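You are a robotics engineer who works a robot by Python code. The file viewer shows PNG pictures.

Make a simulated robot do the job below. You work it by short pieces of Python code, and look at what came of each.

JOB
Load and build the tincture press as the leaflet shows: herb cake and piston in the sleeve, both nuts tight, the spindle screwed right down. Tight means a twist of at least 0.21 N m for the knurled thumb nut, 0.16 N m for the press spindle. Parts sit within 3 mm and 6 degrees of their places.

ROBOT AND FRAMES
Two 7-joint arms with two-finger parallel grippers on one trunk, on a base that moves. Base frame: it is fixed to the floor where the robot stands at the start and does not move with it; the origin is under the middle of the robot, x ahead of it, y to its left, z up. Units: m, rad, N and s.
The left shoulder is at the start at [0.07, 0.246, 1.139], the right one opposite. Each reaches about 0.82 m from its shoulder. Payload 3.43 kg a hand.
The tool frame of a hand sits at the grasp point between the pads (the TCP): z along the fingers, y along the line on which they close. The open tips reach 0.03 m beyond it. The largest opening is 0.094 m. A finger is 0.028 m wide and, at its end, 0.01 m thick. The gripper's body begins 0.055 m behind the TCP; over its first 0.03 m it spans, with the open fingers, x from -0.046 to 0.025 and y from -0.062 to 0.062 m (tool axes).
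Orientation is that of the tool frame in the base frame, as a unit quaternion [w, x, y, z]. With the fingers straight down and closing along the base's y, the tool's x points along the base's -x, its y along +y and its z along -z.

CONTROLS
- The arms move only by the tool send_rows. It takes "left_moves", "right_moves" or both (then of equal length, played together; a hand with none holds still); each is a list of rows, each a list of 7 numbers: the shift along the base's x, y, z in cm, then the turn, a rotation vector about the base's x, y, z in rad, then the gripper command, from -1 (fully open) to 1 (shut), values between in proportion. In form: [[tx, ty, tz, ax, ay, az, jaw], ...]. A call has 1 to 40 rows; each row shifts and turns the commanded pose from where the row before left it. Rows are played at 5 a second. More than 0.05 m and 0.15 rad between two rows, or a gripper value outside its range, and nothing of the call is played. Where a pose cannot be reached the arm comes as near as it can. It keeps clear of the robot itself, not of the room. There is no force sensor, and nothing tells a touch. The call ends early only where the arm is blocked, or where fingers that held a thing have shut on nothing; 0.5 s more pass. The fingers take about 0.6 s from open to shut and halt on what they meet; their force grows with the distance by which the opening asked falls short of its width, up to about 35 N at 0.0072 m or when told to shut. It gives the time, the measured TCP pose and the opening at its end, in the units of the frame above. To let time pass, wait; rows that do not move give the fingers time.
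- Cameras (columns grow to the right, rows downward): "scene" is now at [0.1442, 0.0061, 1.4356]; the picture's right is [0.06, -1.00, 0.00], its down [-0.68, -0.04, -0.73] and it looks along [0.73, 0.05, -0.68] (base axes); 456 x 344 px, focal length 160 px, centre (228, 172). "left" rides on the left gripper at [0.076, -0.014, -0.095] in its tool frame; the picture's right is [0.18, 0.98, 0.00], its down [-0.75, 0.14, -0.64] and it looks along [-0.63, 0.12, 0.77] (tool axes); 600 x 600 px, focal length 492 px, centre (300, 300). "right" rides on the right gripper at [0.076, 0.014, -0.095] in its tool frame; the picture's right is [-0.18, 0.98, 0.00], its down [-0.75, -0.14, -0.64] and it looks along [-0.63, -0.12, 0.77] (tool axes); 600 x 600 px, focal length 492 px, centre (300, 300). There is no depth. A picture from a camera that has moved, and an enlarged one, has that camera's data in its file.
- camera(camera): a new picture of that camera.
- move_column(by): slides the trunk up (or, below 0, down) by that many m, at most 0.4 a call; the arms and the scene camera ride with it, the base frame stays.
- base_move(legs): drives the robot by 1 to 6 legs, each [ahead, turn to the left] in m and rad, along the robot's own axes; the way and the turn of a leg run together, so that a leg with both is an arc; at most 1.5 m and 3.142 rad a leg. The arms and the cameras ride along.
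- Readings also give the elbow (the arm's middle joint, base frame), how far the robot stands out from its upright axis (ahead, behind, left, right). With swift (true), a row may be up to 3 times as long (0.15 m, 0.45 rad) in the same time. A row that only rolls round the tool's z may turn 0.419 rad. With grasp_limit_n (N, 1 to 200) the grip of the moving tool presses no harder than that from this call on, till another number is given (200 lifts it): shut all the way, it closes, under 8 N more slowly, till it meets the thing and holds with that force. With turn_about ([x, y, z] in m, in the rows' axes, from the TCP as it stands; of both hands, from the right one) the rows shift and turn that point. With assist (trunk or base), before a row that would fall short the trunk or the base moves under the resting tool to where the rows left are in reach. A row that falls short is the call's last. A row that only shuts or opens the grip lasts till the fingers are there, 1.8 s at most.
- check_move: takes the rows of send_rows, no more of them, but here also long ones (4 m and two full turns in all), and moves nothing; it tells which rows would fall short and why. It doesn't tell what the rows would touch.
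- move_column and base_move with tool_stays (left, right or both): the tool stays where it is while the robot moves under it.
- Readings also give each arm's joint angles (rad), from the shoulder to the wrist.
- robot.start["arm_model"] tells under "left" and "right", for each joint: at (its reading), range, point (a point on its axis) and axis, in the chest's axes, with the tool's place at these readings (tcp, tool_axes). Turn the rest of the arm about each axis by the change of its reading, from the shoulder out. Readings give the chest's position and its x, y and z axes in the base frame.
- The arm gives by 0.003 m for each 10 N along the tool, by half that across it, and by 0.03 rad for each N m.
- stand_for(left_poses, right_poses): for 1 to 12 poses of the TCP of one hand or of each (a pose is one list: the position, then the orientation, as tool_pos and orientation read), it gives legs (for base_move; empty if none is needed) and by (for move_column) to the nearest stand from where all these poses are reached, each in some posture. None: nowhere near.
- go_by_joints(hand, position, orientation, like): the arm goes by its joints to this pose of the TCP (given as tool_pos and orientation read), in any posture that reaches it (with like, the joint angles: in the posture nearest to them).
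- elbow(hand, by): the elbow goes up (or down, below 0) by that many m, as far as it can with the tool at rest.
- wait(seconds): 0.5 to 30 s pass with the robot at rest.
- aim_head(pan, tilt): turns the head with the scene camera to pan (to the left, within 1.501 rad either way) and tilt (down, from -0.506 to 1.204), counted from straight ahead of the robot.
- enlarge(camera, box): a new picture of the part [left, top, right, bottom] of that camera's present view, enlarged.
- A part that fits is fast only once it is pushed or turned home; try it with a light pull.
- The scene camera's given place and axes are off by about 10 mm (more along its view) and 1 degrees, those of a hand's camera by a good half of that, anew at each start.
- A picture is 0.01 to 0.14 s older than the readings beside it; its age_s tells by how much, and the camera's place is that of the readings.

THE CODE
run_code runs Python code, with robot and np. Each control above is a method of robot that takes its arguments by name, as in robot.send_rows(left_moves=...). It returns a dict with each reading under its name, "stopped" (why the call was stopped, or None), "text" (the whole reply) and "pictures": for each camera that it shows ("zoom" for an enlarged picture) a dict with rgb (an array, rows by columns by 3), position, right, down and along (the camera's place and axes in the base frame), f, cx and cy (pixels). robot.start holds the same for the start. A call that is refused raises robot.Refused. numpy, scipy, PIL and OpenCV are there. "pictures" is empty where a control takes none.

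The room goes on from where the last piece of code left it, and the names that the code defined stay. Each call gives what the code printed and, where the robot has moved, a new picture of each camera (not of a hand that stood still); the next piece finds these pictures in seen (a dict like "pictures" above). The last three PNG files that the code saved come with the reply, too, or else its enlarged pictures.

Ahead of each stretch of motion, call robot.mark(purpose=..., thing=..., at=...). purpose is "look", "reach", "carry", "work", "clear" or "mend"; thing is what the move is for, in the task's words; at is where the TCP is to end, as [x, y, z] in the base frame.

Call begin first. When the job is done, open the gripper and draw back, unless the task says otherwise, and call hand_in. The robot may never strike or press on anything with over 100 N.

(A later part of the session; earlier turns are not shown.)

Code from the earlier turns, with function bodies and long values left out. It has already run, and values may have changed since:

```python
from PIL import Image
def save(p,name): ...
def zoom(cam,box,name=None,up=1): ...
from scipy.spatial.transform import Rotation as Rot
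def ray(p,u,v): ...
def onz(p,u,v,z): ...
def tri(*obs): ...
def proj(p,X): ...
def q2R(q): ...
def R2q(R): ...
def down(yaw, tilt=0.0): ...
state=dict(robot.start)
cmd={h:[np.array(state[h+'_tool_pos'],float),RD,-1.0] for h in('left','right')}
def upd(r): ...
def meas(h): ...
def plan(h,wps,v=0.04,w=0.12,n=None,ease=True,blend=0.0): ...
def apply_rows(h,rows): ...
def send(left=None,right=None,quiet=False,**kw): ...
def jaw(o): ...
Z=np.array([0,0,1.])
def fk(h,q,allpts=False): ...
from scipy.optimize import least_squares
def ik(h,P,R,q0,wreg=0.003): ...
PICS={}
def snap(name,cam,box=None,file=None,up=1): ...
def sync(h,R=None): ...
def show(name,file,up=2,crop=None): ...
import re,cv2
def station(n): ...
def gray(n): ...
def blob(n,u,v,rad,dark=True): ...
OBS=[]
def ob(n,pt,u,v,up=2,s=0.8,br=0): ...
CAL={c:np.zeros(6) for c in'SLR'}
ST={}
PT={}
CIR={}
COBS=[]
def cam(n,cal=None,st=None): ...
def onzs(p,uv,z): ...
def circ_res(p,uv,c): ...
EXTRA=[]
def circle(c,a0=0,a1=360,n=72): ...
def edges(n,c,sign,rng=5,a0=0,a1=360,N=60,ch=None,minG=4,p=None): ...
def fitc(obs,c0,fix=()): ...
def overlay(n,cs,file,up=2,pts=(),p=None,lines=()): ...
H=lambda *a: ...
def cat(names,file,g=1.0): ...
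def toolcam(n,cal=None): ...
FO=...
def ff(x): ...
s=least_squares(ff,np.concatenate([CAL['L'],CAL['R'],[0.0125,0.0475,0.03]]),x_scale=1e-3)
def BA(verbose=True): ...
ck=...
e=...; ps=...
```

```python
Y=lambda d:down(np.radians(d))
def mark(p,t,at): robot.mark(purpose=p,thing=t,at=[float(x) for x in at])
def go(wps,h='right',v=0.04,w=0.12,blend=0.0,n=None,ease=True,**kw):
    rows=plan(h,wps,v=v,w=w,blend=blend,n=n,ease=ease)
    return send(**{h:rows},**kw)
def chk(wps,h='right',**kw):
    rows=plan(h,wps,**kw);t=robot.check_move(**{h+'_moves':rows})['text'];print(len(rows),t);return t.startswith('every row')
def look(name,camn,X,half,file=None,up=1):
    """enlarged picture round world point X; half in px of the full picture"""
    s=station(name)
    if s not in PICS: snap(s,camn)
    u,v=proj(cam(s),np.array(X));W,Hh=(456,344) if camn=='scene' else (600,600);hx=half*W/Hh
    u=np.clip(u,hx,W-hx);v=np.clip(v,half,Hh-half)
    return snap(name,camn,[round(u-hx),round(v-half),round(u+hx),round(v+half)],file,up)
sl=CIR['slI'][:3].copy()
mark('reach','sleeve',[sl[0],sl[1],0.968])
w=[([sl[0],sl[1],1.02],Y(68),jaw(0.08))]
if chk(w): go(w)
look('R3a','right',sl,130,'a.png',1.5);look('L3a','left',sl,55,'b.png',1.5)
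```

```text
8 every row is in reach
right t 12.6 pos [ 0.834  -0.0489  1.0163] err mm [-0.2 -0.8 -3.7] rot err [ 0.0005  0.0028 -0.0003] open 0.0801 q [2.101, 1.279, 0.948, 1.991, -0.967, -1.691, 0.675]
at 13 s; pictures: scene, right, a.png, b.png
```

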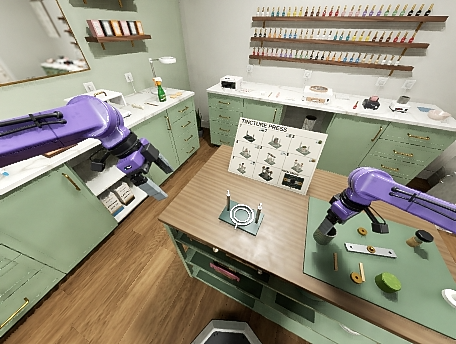

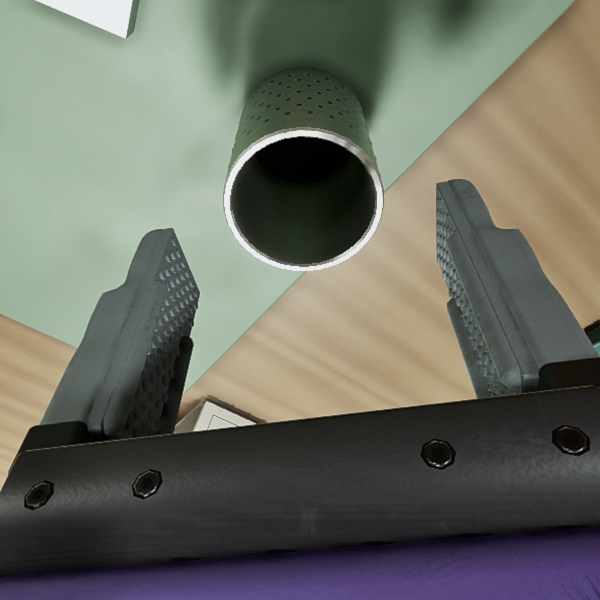

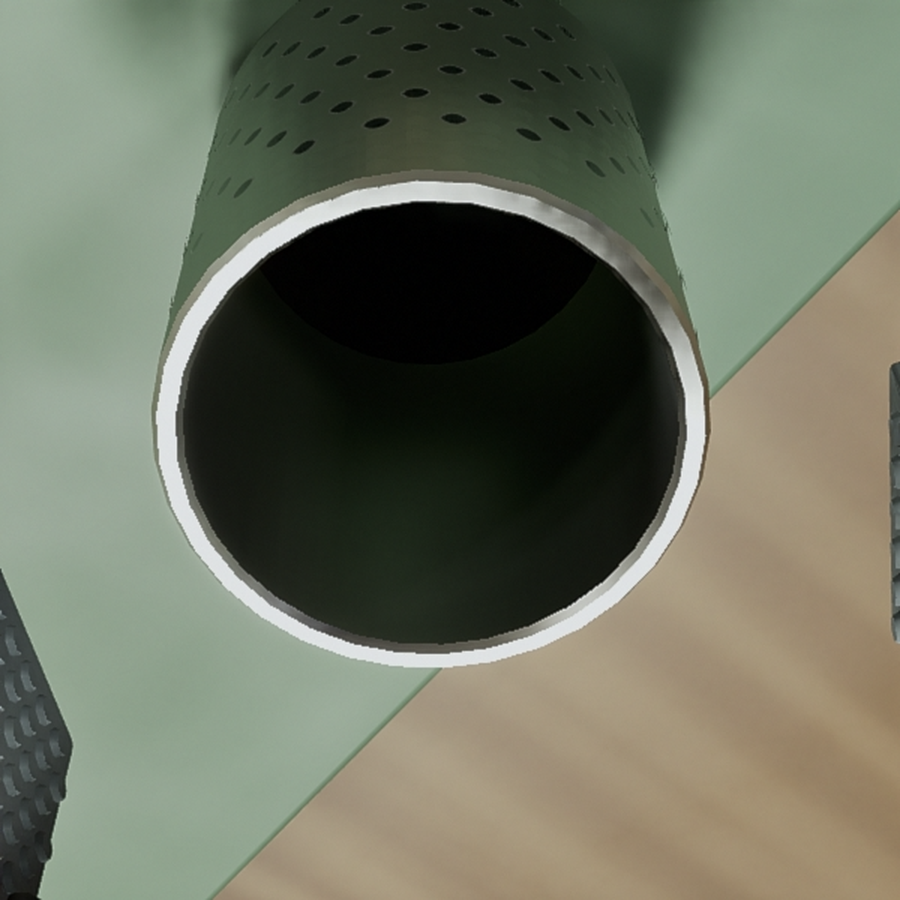

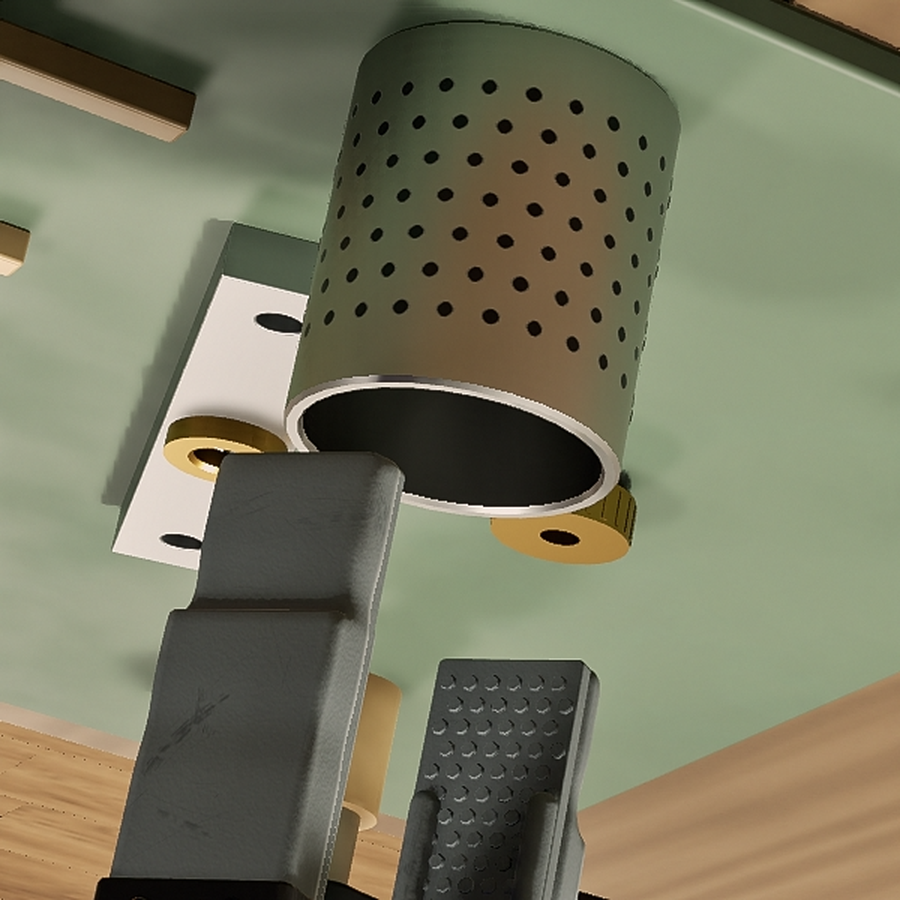

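```python
print(state['chest position'],state['chest axes'],state['left_tool_pos'],PICS['L3']['position'],PICS['L3']['along'],PICS['L2']['along'])
def toolpose(n,cal=None,st=None):
    a=cam(n,cal,st);b=toolcam(n,cal);Ma=np.array([a['right'],a['down'],a['along']]).T;Mb=np.array([b['right'],b['down'],b['along']]).T
    Rt=Ma@Mb.T;return a['position']-Rt@b['position'],Rt
print(toolpose('R3')[0],toolpose('R2',st={})[0])
uv=edges('R3a',CIR['slI'],1,12,minG=15);print(len(uv),fitc([('R3a',uv)],CIR['slI'],fix=(3,)),fitc([('R3a',uv)],CIR['slI'],fix=(2,)),CIR['slI'])
tp,tR=toolpose('R3');g=CIR['fg']
fp=[tp+tR@np.array([sx*g[0],-0.0403,g[2]]) for sx in(1,-1)]
print([proj(cam('L3a'),x)*1.5 for x in fp],proj(cam('L3a'),PT['nutA'])*1.5)
overlay('R3a',[CIR['slI']],'a.png',1.5);overlay('L3a',[CIR['slI']],'b.png',1.5,pts=fp+[PT['nutA'],PT['hL'],PT['bFR']])
```

```text
[0.2714, -0.0742, 1.219] [[0.771, 0.6368, 0.0], [-0.6368, 0.771, 0.0], [0.0, 0.0, 1.0]] [0.4794, 0.3832, 1.1899] [0.3888 0.4454 1.2422] [ 0.7404 -0.5177 -0.4288] [ 0.7405 -0.5172 -0.4291]
[ 0.8339 -0.0498  1.0162] [ 0.7911 -0.0853  1.2705]
55 (array([ 0.8348, -0.0504,  0.9649,  0.0258]), 0.43) (array([ 0.8355, -0.0492,  0.9625,  0.0262]), 0.43) [ 0.8342 -0.0481  0.9625  0.0258]
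[array([434.2804, 668.3847]), array([576.0706, 670.0271])] [559.8279 538.5817]
at 13 s; pictures: a.png, b.png
```

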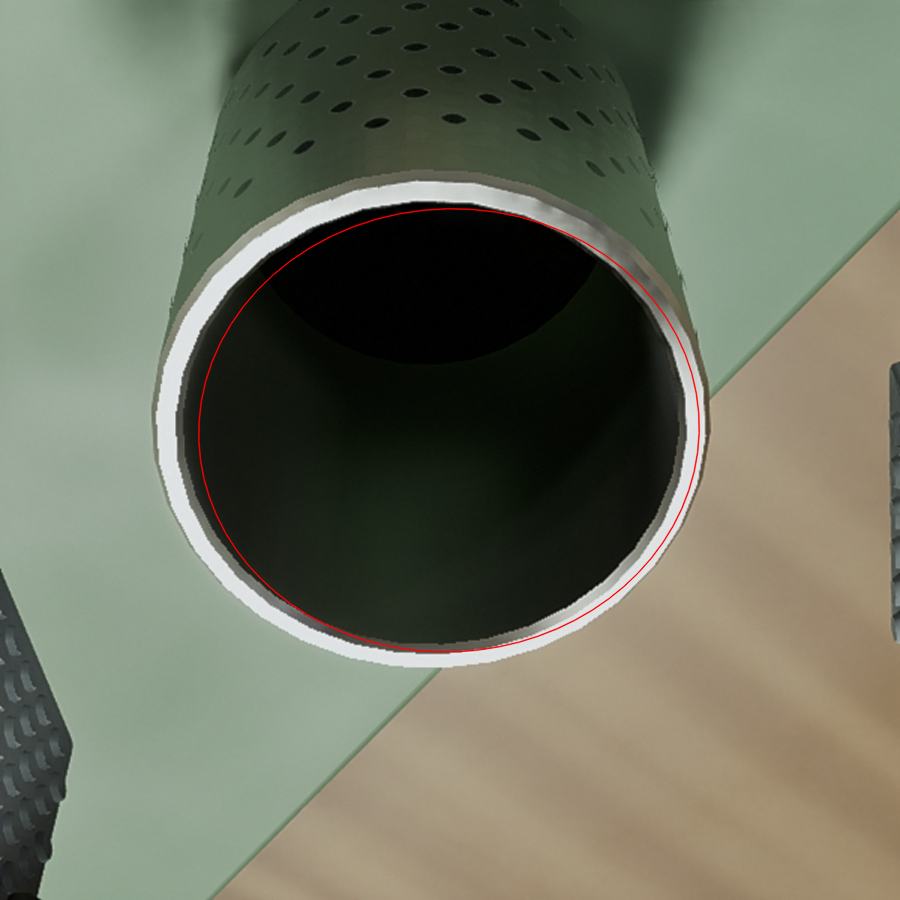

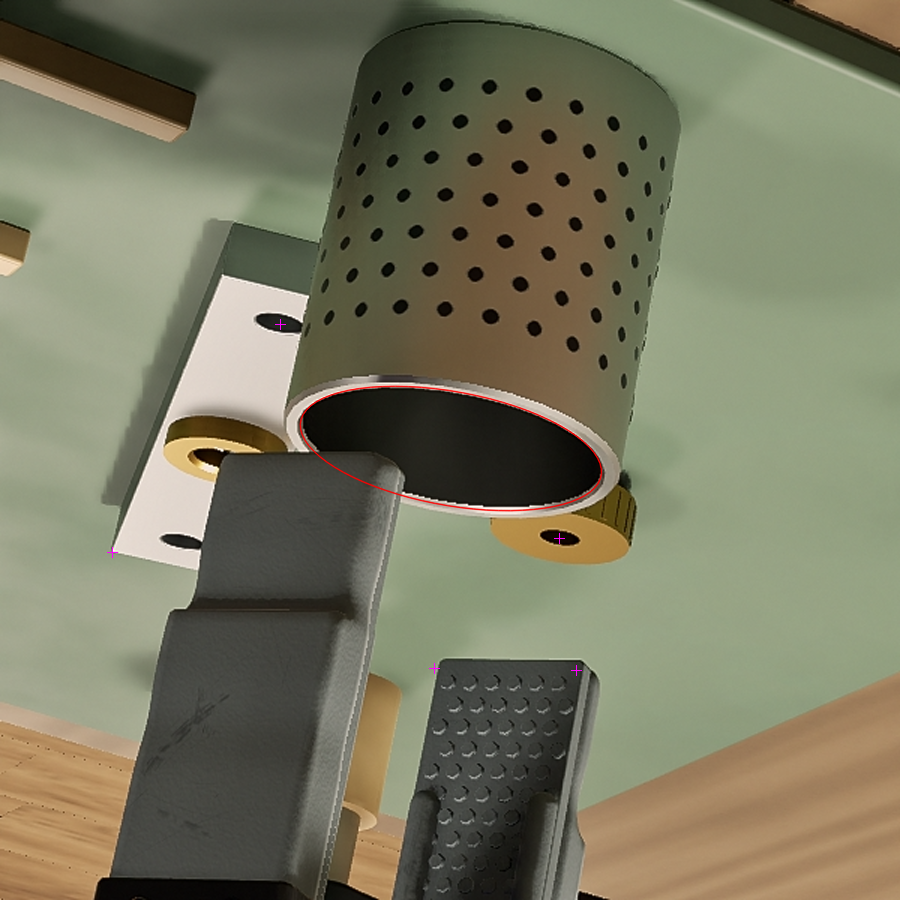

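```python
ALIAS={}
def station0(n): return re.match(r'[SLR]\d+',n).group(0)
def station(n): s=station0(n);return ALIAS.get(s,s)
def alias(s,to):
    ALIAS[s]=to
    for n in list(PICS):
        if re.match(r'[SLR]\d+',n) and station0(n)==s:
            PICS[n].setdefault('raw',{k:PICS[n][k] for k in('position','right','down','along')})
            for k in('position','right','down','along'):PICS[n][k]=PICS[to][k]
def look(name,camn,X,half,file=None,up=1):
    s=station0(name)
    if s not in PICS: snap(s,camn)
    u,v=proj(cam(s),np.array(X));W,Hh=(456,344) if camn=='scene' else (600,600);hx=half*W/Hh
    u=np.clip(u,hx,W-hx);v=np.clip(v,half,Hh-half)
    p=snap(name,camn,[round(u-hx),round(v-half),round(u+hx),round(v+half)],file,up)
    if camn in REST:
        d=np.linalg.norm(p['position']-PICS[REST[camn]]['position'])
        if d<0.003: alias(s,REST[camn])
        else: print('!!',camn,'camera moved',d)
    return p
REST={'left':'L2','scene':'S2'}
alias('L3','L2')
COBS.append(('R3a','slI',edges('R3a',fitc([('R3a',uv)],CIR['slI'],fix=(2,))[0],1,4,minG=15),1.5))
def add_finger(nl,nr,pts,opening,up,sg=1.5):
    def e(pt,ci,cal,st):
        tp,tR=toolpose(nr,cal,st);g=ci['fg'];c=cam(nl,cal,st)
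        return np.concatenate([(proj(c,tp+tR@np.array([sx*g[0],sy*(g[1]-0.047+opening/2),g[2]]))-np.array([u,v])/up)/sg for sx,sy,u,v in pts])
    EXTRA2.append(e)
def add_reading(n):
    p=PICS[n][n[0]][0]
    EXTRA2.append(lambda pt,ci,cal,st:(toolpose(n,cal,st)[0]-p)/0.0005)
EXTRA2=[]
import inspect
def BA(verbose=True):
    names=sorted({o[1] for o in OBS});sts=sorted({station(o[0]) for o in OBS}|{station(o[0]) for o in COBS}|set(ST));cn=sorted(CIR)
    for k in names:
        if k not in PT: PT[k]=tri(*[(cam(o[0]),o[2],o[3]) for o in OBS if o[1]==k])[0]
    x0=np.concatenate([CAL[c] for c in'SLR']+[ST.get(s,np.zeros(6)) for s in sts]+[PT[k] for k in names]+[CIR[k] for k in cn])
    def un(x):
        cal={c:x[6*i:6*i+6] for i,c in enumerate('SLR')};o=18;st={s:x[o+6*i:o+6*i+6] for i,s in enumerate(sts)};o+=6*len(sts)
        pt={k:x[o+3*i:o+3*i+3] for i,k in enumerate(names)};o+=3*len(names);ci={k:x[o+4*i:o+4*i+4] for i,k in enumerate(cn)};return cal,st,pt,ci
    pn={o[0] for o in OBS}|{o[0] for o in COBS}
    def f(x):
        cal,st,pt,ci=un(x);cs={n:cam(n,cal,st) for n in pn};r=[]
        for n,k,u,v,s in OBS:r.append((proj(cs[n],pt[k])-[u,v])/s)
        for n,k,uv,s in COBS:r.append(circ_res(cs[n],uv,ci[k])/s*np.sqrt(6/max(6,len(uv))))
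        for c in'SLR':r.append(cal[c]/(np.array([.007,.007,.015,.012,.012,.012]) if c=='S' else np.array([.004,.004,.012,.007,.007,.007])))
        for s in sts:r.append(st[s]/np.array([.0004]*3+[.0007]*3))
        for e in EXTRA:r.append(np.atleast_1d(e(pt,ci,cal)))
        for e in EXTRA2:r.append(np.atleast_1d(e(pt,ci,cal,st)))
        return np.concatenate(r)
    s=least_squares(f,x0,loss='soft_l1',f_scale=2,x_scale=1e-3,max_nfev=12,ftol=1e-4);cal,st,pt,ci=un(s.x);CAL.update(cal);ST.update(st);PT.update(pt);CIR.update(ci)
    sd=un(np.sqrt(np.diag(np.linalg.pinv(s.jac.T@s.jac))))
    print('cost',round(s.cost,1),'n',len(s.fun))
    for c in'SLR':print(c,(CAL[c]*1000).round(1),'+-',(sd[0][c]*1000).round(1))
    for k in names:
        if verbose is True or k in verbose:print(k,PT[k],(sd[2][k]*1000).round(1))
    for k in cn:
        if verbose is True or k in verbose:print(k,CIR[k],(sd[3][k]*1000).round(1))
    for n,k,u,v,sg in OBS:
        e=proj(cam(n),PT[k])-[u,v]
        if np.abs(e).max()>2.5*sg:print('  big',n,k,e.round(1))
    for n,k,uv,sg in COBS:
        e=circ_res(cam(n),uv,CIR[k])
        if np.sqrt((e**2).mean())>1.5*sg:print('  bigc',n,k,np.sqrt((e**2).mean()).round(2))
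add_finger('L3a','R3',[(1,-1,441,659),(-1,-1,583,660)],0.080,1.5)
for n in('R3','R2','L2','L0'):add_reading(n)
ob('R3','bBL',126.5,38,up=1,s=1)
import time;t=time.time();BA();print(time.time()-t)
```

```text
cost 36.3 n 964
S [-9.2  8.1  3.1  3.  13.8 -2.6] +- [1.1 1.3 1.4 1.5 1.5 1. ]
L [ 2.8 -5.1  9.6 -0.6 -3.1 -6.4] +- [0.2 0.8 1.  1.1 1.  1.3]
R [ -2.2  -3.6 -13.3 -11.   -2.4   1.2] +- [0.3 0.8 1.1 1.5 1.8 1.4]
FL [0.6215 0.3046 0.9   ] [0.8 0.6 1.3]
FR [0.6668 0.1433 0.8999] [0.8 0.6 1.3]
bBL [ 0.8711 -0.1222  0.9051] [0.8 0.6 1.9]
bBR [ 0.9627 -0.2573  0.9063] [0.8 0.8 1.4]
bFL [ 0.848  -0.1377  0.9058] [0.5 0.6 1.3]
bFR [ 0.9401 -0.2727  0.9065] [0.7 0.8 1.4]
hL [ 0.8683 -0.143   0.9062] [0.5 0.6 1.3]
hR [ 0.9427 -0.2521  0.9061] [0.6 0.7 1.3]
matBL [1.0104 0.0668 0.8932] [1.7 0.9 1.8]
nutA [ 0.9684 -0.1599  0.9095] [0.6 0.6 1.3]
nutB [ 0.7692 -0.181   0.9094] [0.7 0.6 1.3]
studL [0.6782 0.3023 1.029 ] [0.5 0.4 1.1]
studR [0.7137 0.175  1.029 ] [0.5 0.4 1.1]
fg [0.0136 0.0475 0.0289 0.    ] [0.1 0.2 1.2 1. ]
ringI [0.696  0.2386 0.909  0.0341] [0.5 0.3 1.1 0.1]
ringO [0.696  0.2386 0.913  0.0501] [0.5 0.3 1.1 0.1]
slI [ 0.8349 -0.0494  0.9638  0.0259] [0.4 0.4 1.2 0.1]
1.8886847496032715
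at 13 s; pictures: none, as the robot has not moved
```

```python
def grip(j=1.0,h='right',**kw): return send(**{h:[[0,0,0,0,0,0,float(j)]]},**kw)
sl=CIR['slI'][:3].copy();cmd['right'][0]=toolpose('R3')[0];print(cmd['right'][0])
mark('reach','sleeve',[sl[0],sl[1],0.969])
go([([sl[0],sl[1],0.969],Y(68),jaw(0.08))],v=0.025)
grip(1.0,grasp_limit_n=25)
look('R4a','right',sl,140,'a.png',1.5);look('L4a','left',sl-Z*0.03,55,'b.png',1.5)
uv=edges('R4a',CIR['slI'],1,12,minG=15,a0=-60,a1=60);uv2=edges('R4a',CIR['slI'],1,12,minG=15,a0=60,a1=300);uv=np.vstack([uv,uv2])
print(len(uv),fitc([('R4a',uv)],CIR['slI'],fix=(2,)),toolpose('R4')[0])
```

```text
[ 0.8338 -0.0492  1.0159]
right t 13.9 pos [ 0.8338 -0.047   0.9722] err mm [-1.1  2.4  3.2] rot err [ 0.0005  0.0028 -0.0003] open 0.0801 q [2.018, 1.255, 0.904, 1.972, -1.082, -1.545, 0.625]
right t 15.5 pos [ 0.8341 -0.0471  0.9718] err mm [-0.8  2.3  2.8] rot err [ 0.0005  0.0028 -0.0003] open 0.0572 q [2.016, 1.255, 0.904, 1.97, -1.082, -1.543, 0.621]
97 (array([ 0.8355, -0.0499,  0.9638,  0.0265]), 3.13) [ 0.835  -0.0489  0.9718]
at 16 s; pictures: scene, right, a.png, b.png
```

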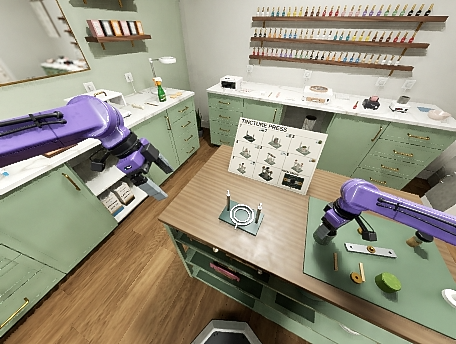

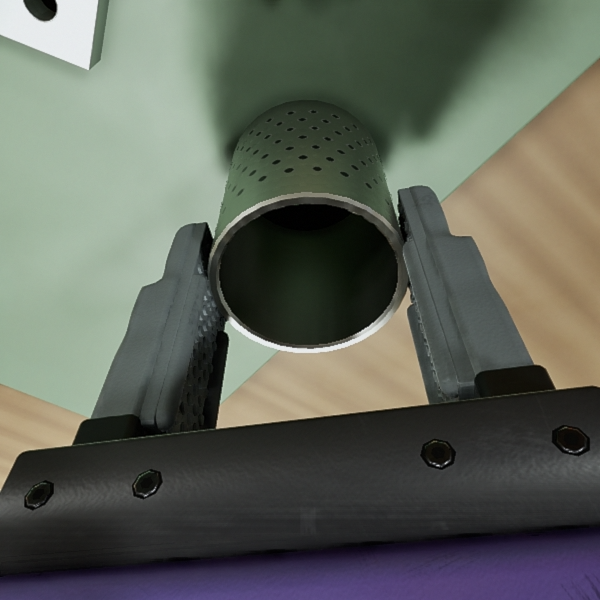

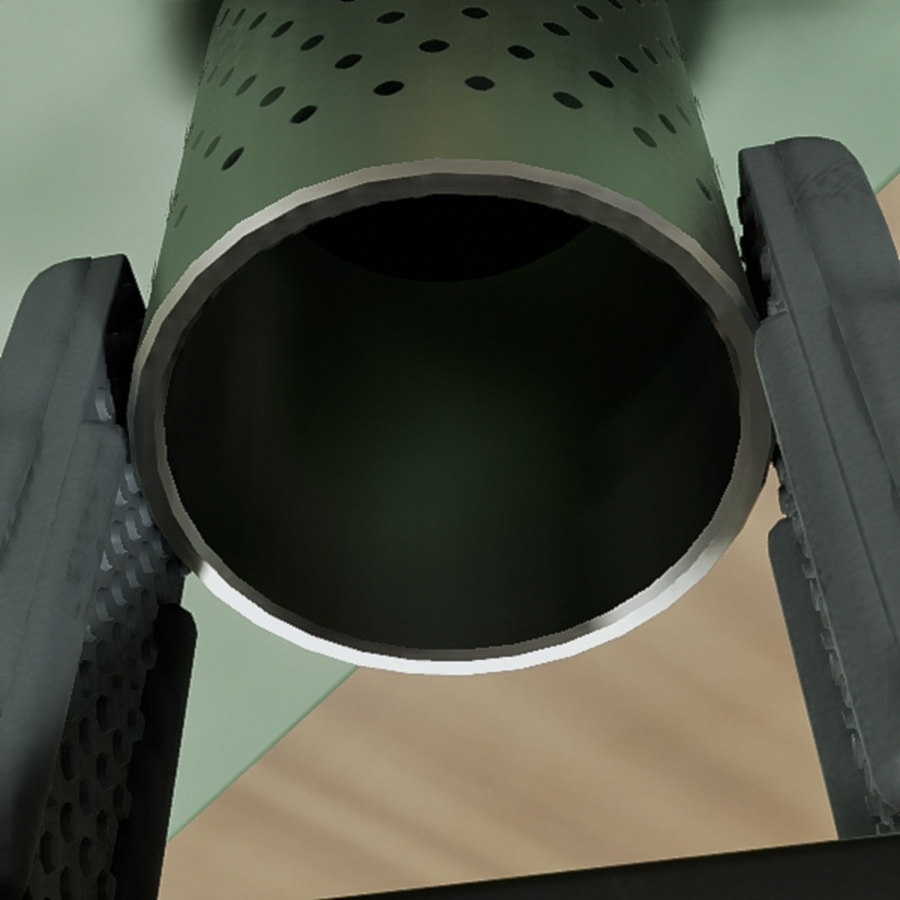

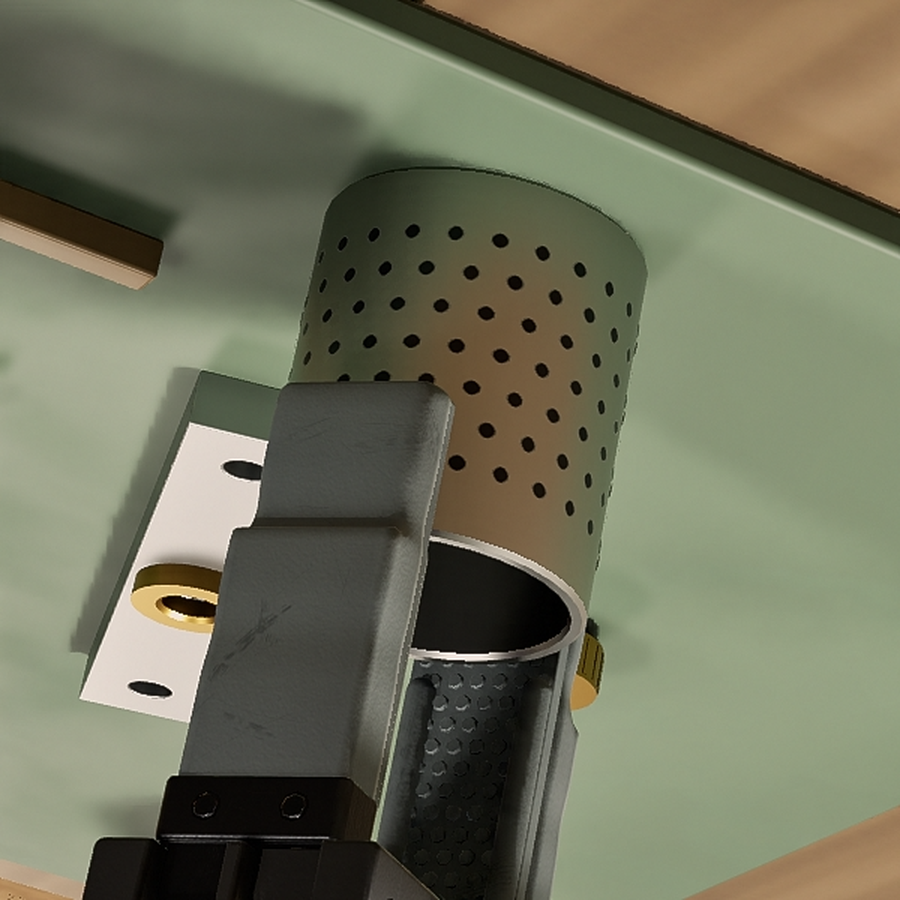

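```python
r=robot.camera(camera='right');print(r['text']);print(r.keys());print(r['pictures']['right']['position'],PICS['R4']['position'],PICS['R4a']['position'],PICS['R3']['position'],PICS['R3a']['position'])
print(proj(cam('R4'),PT['bBL']),proj(cam('R4'),PT['hL']))
def fkw(q,h='right'):
    Rb=Rot.from_euler('z',0.6907);return np.array([0.2717,-0.074,1.2193])+Rb.apply(fk(h,q)[0])
print(fkw([2.784, 1.194, 0.913, 1.894, -0.07, -2.478, 1.62]),fkw([2.101, 1.279, 0.948, 1.991, -0.967, -1.691, 0.675]),fkw([2.018, 1.255, 0.904, 1.972, -1.082, -1.545, 0.625]),fkw(state['right_joint angles']))
overlay('R4a',[CIR['slI']],'a.png',1.5);overlay('L4a',[CIR['slI']],'b.png',1.5,pts=[PT['hL'],PT['bFR']])
```

```text
taken
dict_keys(['stopped', 'text', 'taken', 'pictures'])
[ 0.7935 -0.1138  1.0664] [ 0.7935 -0.1138  1.0664] [ 0.7935 -0.1138  1.0664] [ 0.7924 -0.1149  1.1106] [ 0.7924 -0.1149  1.1106]
[90.2594 69.1876] [41.3889  2.2153]
[ 0.7906 -0.085   1.2716] [ 0.8335 -0.0475  1.0175] [ 0.834  -0.0472  0.9725] [ 0.8343 -0.0474  0.9718]
at 16 s; pictures: a.png, b.png
```

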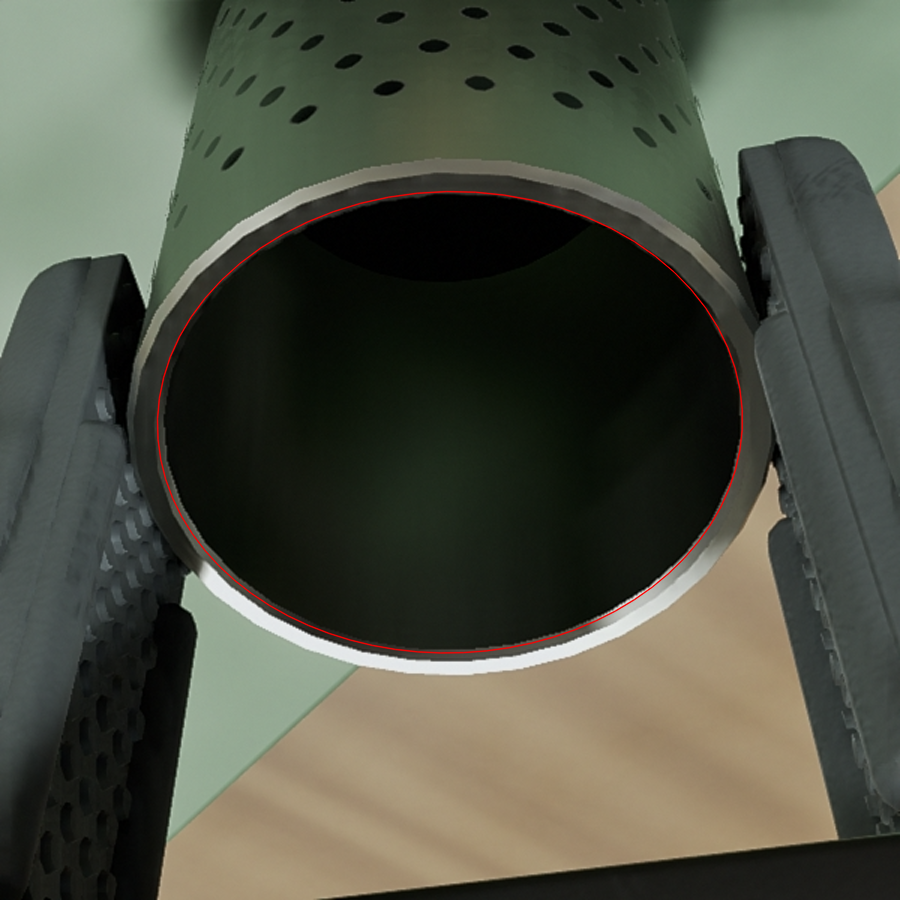

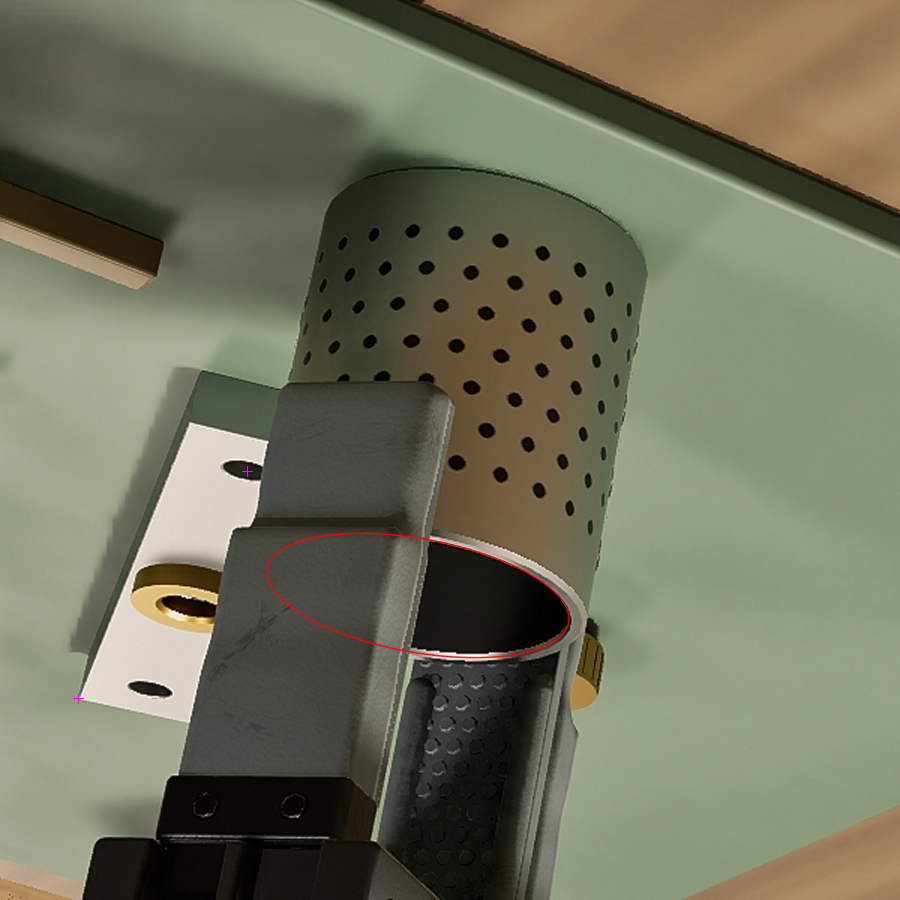

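```python
ob('R4','bBL',89.5,70,up=1,s=1)
cmd['right'][0]=toolpose('R4')[0];offs=CIR['slI'][:3]-cmd['right'][0];print(offs)
C=CIR['ringI'][:3].copy()
mark('carry','sleeve',[C[0],C[1],0.979])
p0=cmd['right'][0]
w=[([p0[0],p0[1],1.02],Y(68),1),([0.79,0.045,1.135],Y(68),1),([C[0],C[1]+0.0005,1.135],Y(68),1),([C[0],C[1]+0.0005,1.002],Y(68),1)]
if chk(w,v=0.03,blend=0.025): go(w,v=0.03,blend=0.025)
look('R5a','right',C,120,'a.png',1.5);look('L5a','left',C+Z*0.015,60,'b.png',1.5);look('S5a','scene',C+Z*0.015,28,'c.png',2)
print(toolpose('R5')[0],fkw(state['right_joint angles']))
```

```text
[-0.0001 -0.0004 -0.008 ]
20 every row is in reach
right t 18.4 pos [0.7732 0.0791 1.1346] err mm [  77.2 -160.   132.6] rot err [ 0.0017  0.0011 -0.0031] open 0.0048 q [2.239, 0.82, 1.073, 1.827, -0.583, -1.789, 0.939]
STOPPED stopped in row 9 (right hand): the held thing left the tool; the commanded pose is now the measured one time_s: 18.4
left_tool_pos: [0.4793, 0.3836, 1.1897]
left_orientation: [0.202, 0.354, 0.91, -0.078]
left_opening: 0.0941
left_joint angles: [2.677, 1.051, 0.709, 1.953, -0.337, -1.48, -0.384]
left_elbow: [0.0861, 0.4043, 1.3504]
right_tool_pos: [0.7732, 0.0791, 1.1346]
right_orientation: [0.0, -0.558, 0.83, 0.001]
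right_opening: 0.0048
right_joint angles: [2.239, 0.82, 1.073, 1.827, -0.583, -1.789, 0.939]
right_elbow: [0.7462, -0.2534, 1.3429]
right joints allow a turn about the tool's z of: [3.316, -4.712]
trunk travel left (down, up): [-0.798, 0.042]
robot x, y, heading: [0.2694, -0.0737, 0.695]
stands out: [0.538, 0.272, 0.567, 0.517]
chest position: [0.2708, -0.0747, 1.2184]
chest axes: [[0.771, 0.6368, -0.0002], [-0.6368, 0.771, -0.0003], [-0.0001, 0.0003, 1.0]]
head pan, tilt: [0.065, 0.745]
stopped in row 9 (right hand): the held thing left the tool; the commanded pose is now the measured one
[0.7715 0.0785 1.1355] [0.7721 0.0799 1.1365]
at 18 s; pictures: scene, right, a.png, b.png, c.png
```

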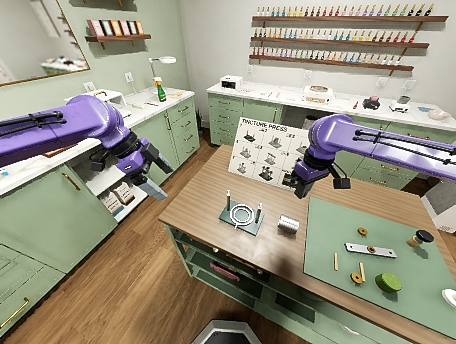

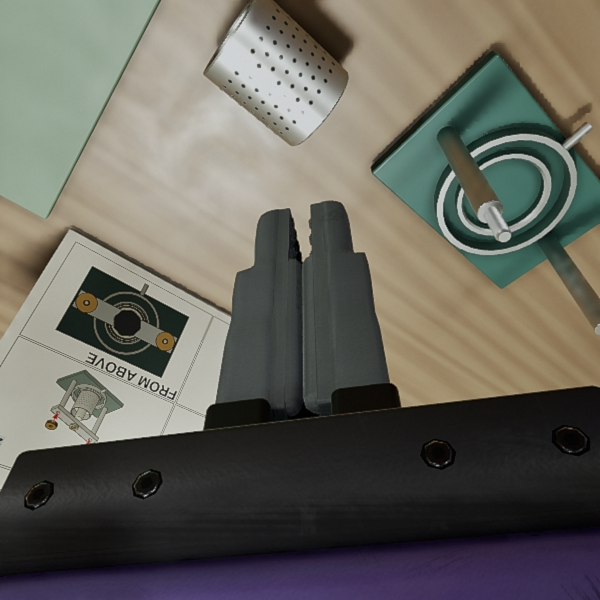

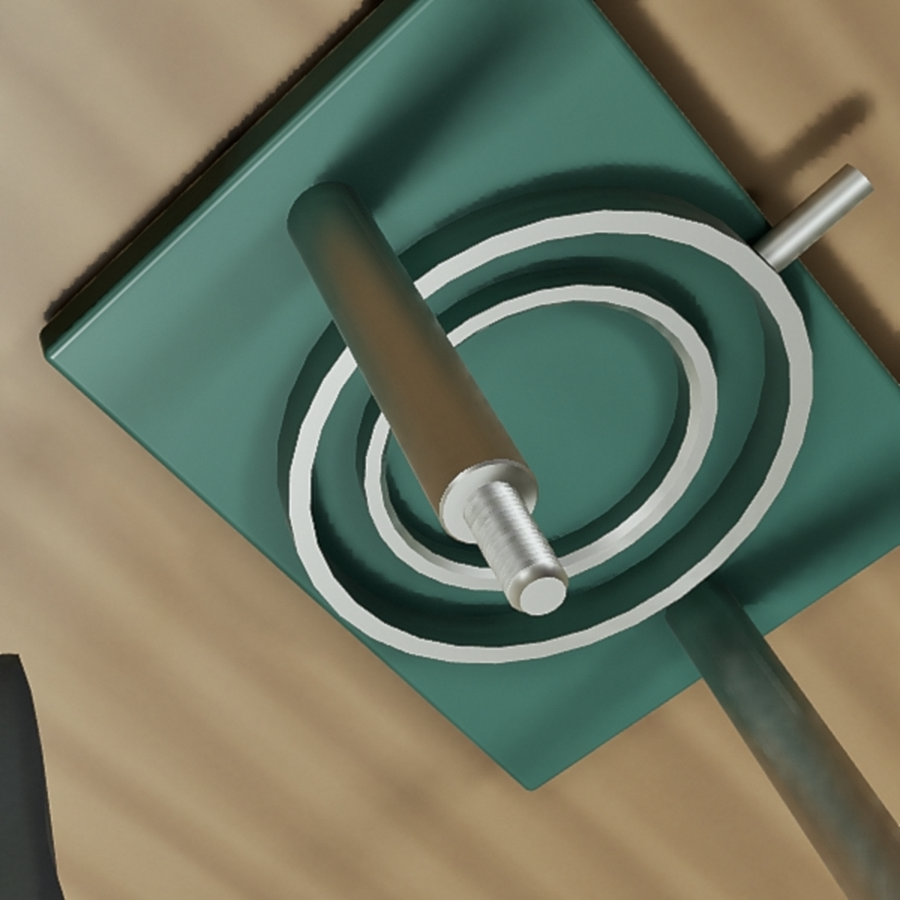

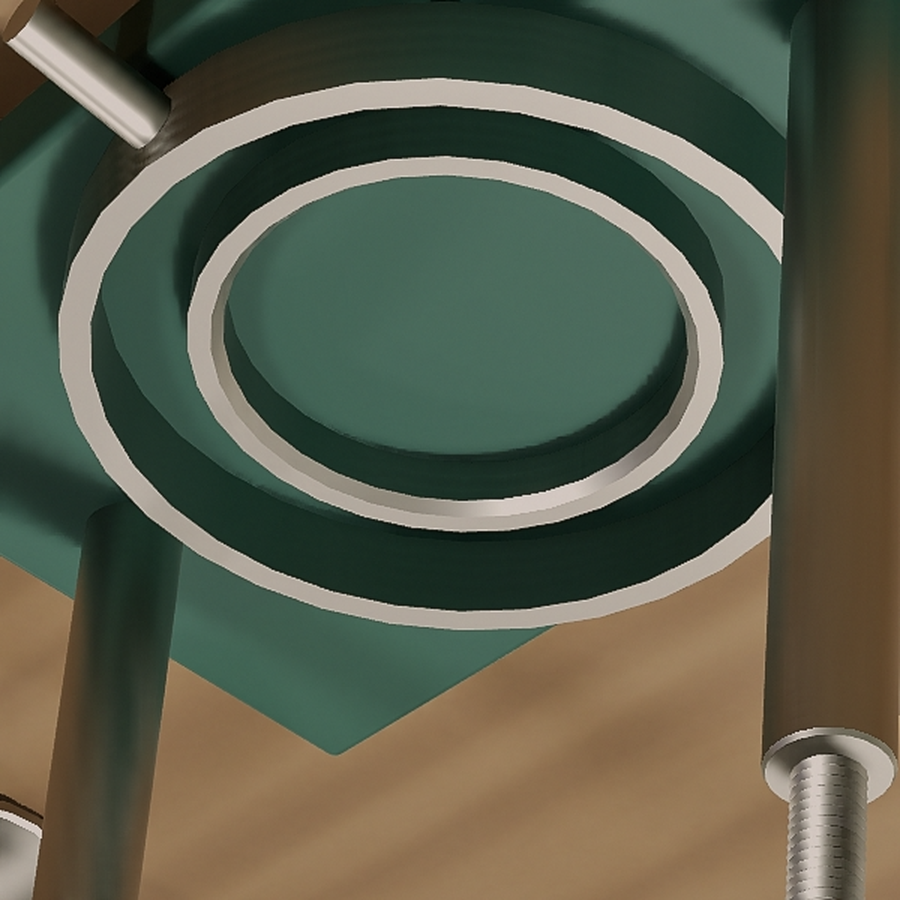

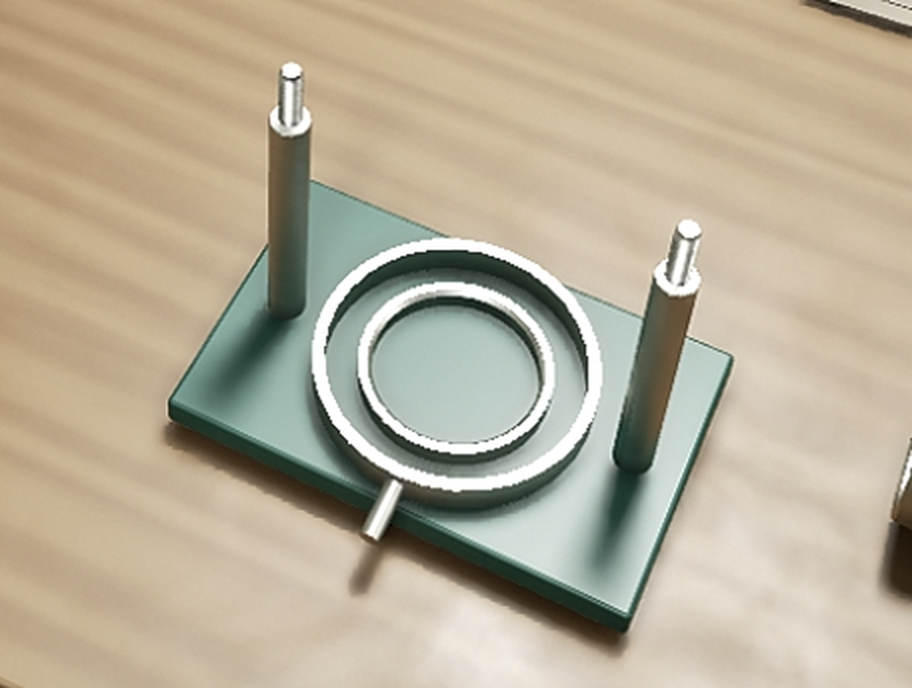

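```python
snap('R6','right');snap('L6','left')
PICS['tmp']=seen['right']
cat(['R5','tmp','R6'],'a.png');cat(['L5','L6'],'b.png')
print(PICS['R5']['position'],PICS['R5a']['position'],seen['right']['position'],PICS['R6']['position'])
```

```text
[0.7299 0.0134 1.2299] [0.7299 0.0134 1.2299] [0.7299 0.0134 1.2299] [0.7299 0.0134 1.2299]
at 18 s; pictures: a.png, b.png
```

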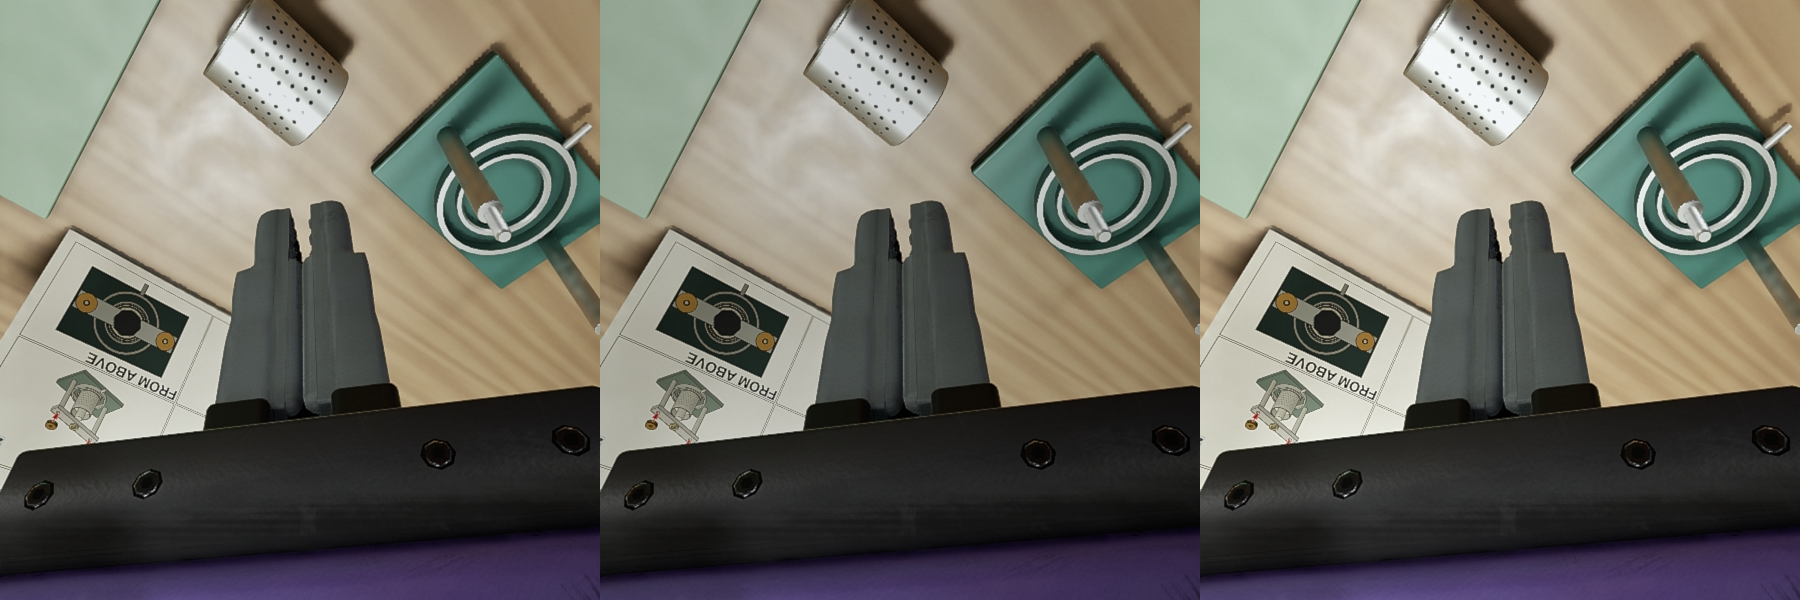

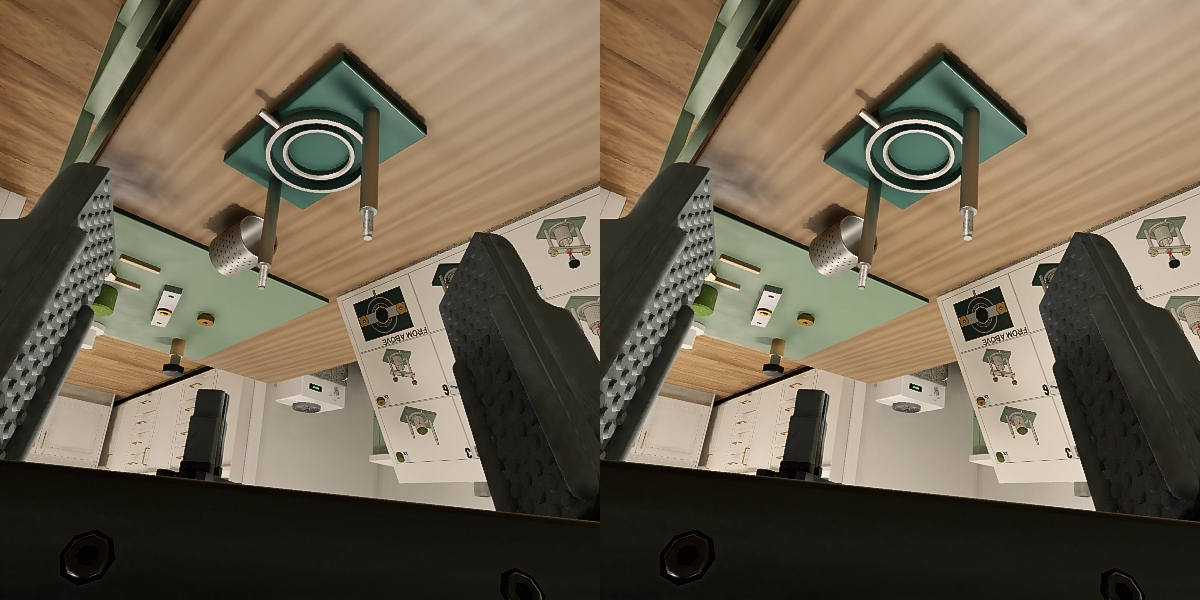

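```python
snap('R5b','right',[190,0,360,170],'a.png',1.5);snap('R5c','right',[200,190,420,410],'b.png',1.5)
look('L5b','left',[0.76,0.06,0.918],50);look('S5b','scene',[0.76,0.06,0.918],28)
a=np.asarray(PICS['L5b']['rgb']);b=cv2.resize(np.asarray(PICS['S5b']['rgb']).astype(np.uint8),None,fx=600/344,fy=600/344,interpolation=cv2.INTER_CUBIC)
Image.fromarray(np.concatenate([a,b],1).astype(np.uint8)).save('c.png')
```

```text
at 18 s; pictures: a.png, b.png, c.png
```

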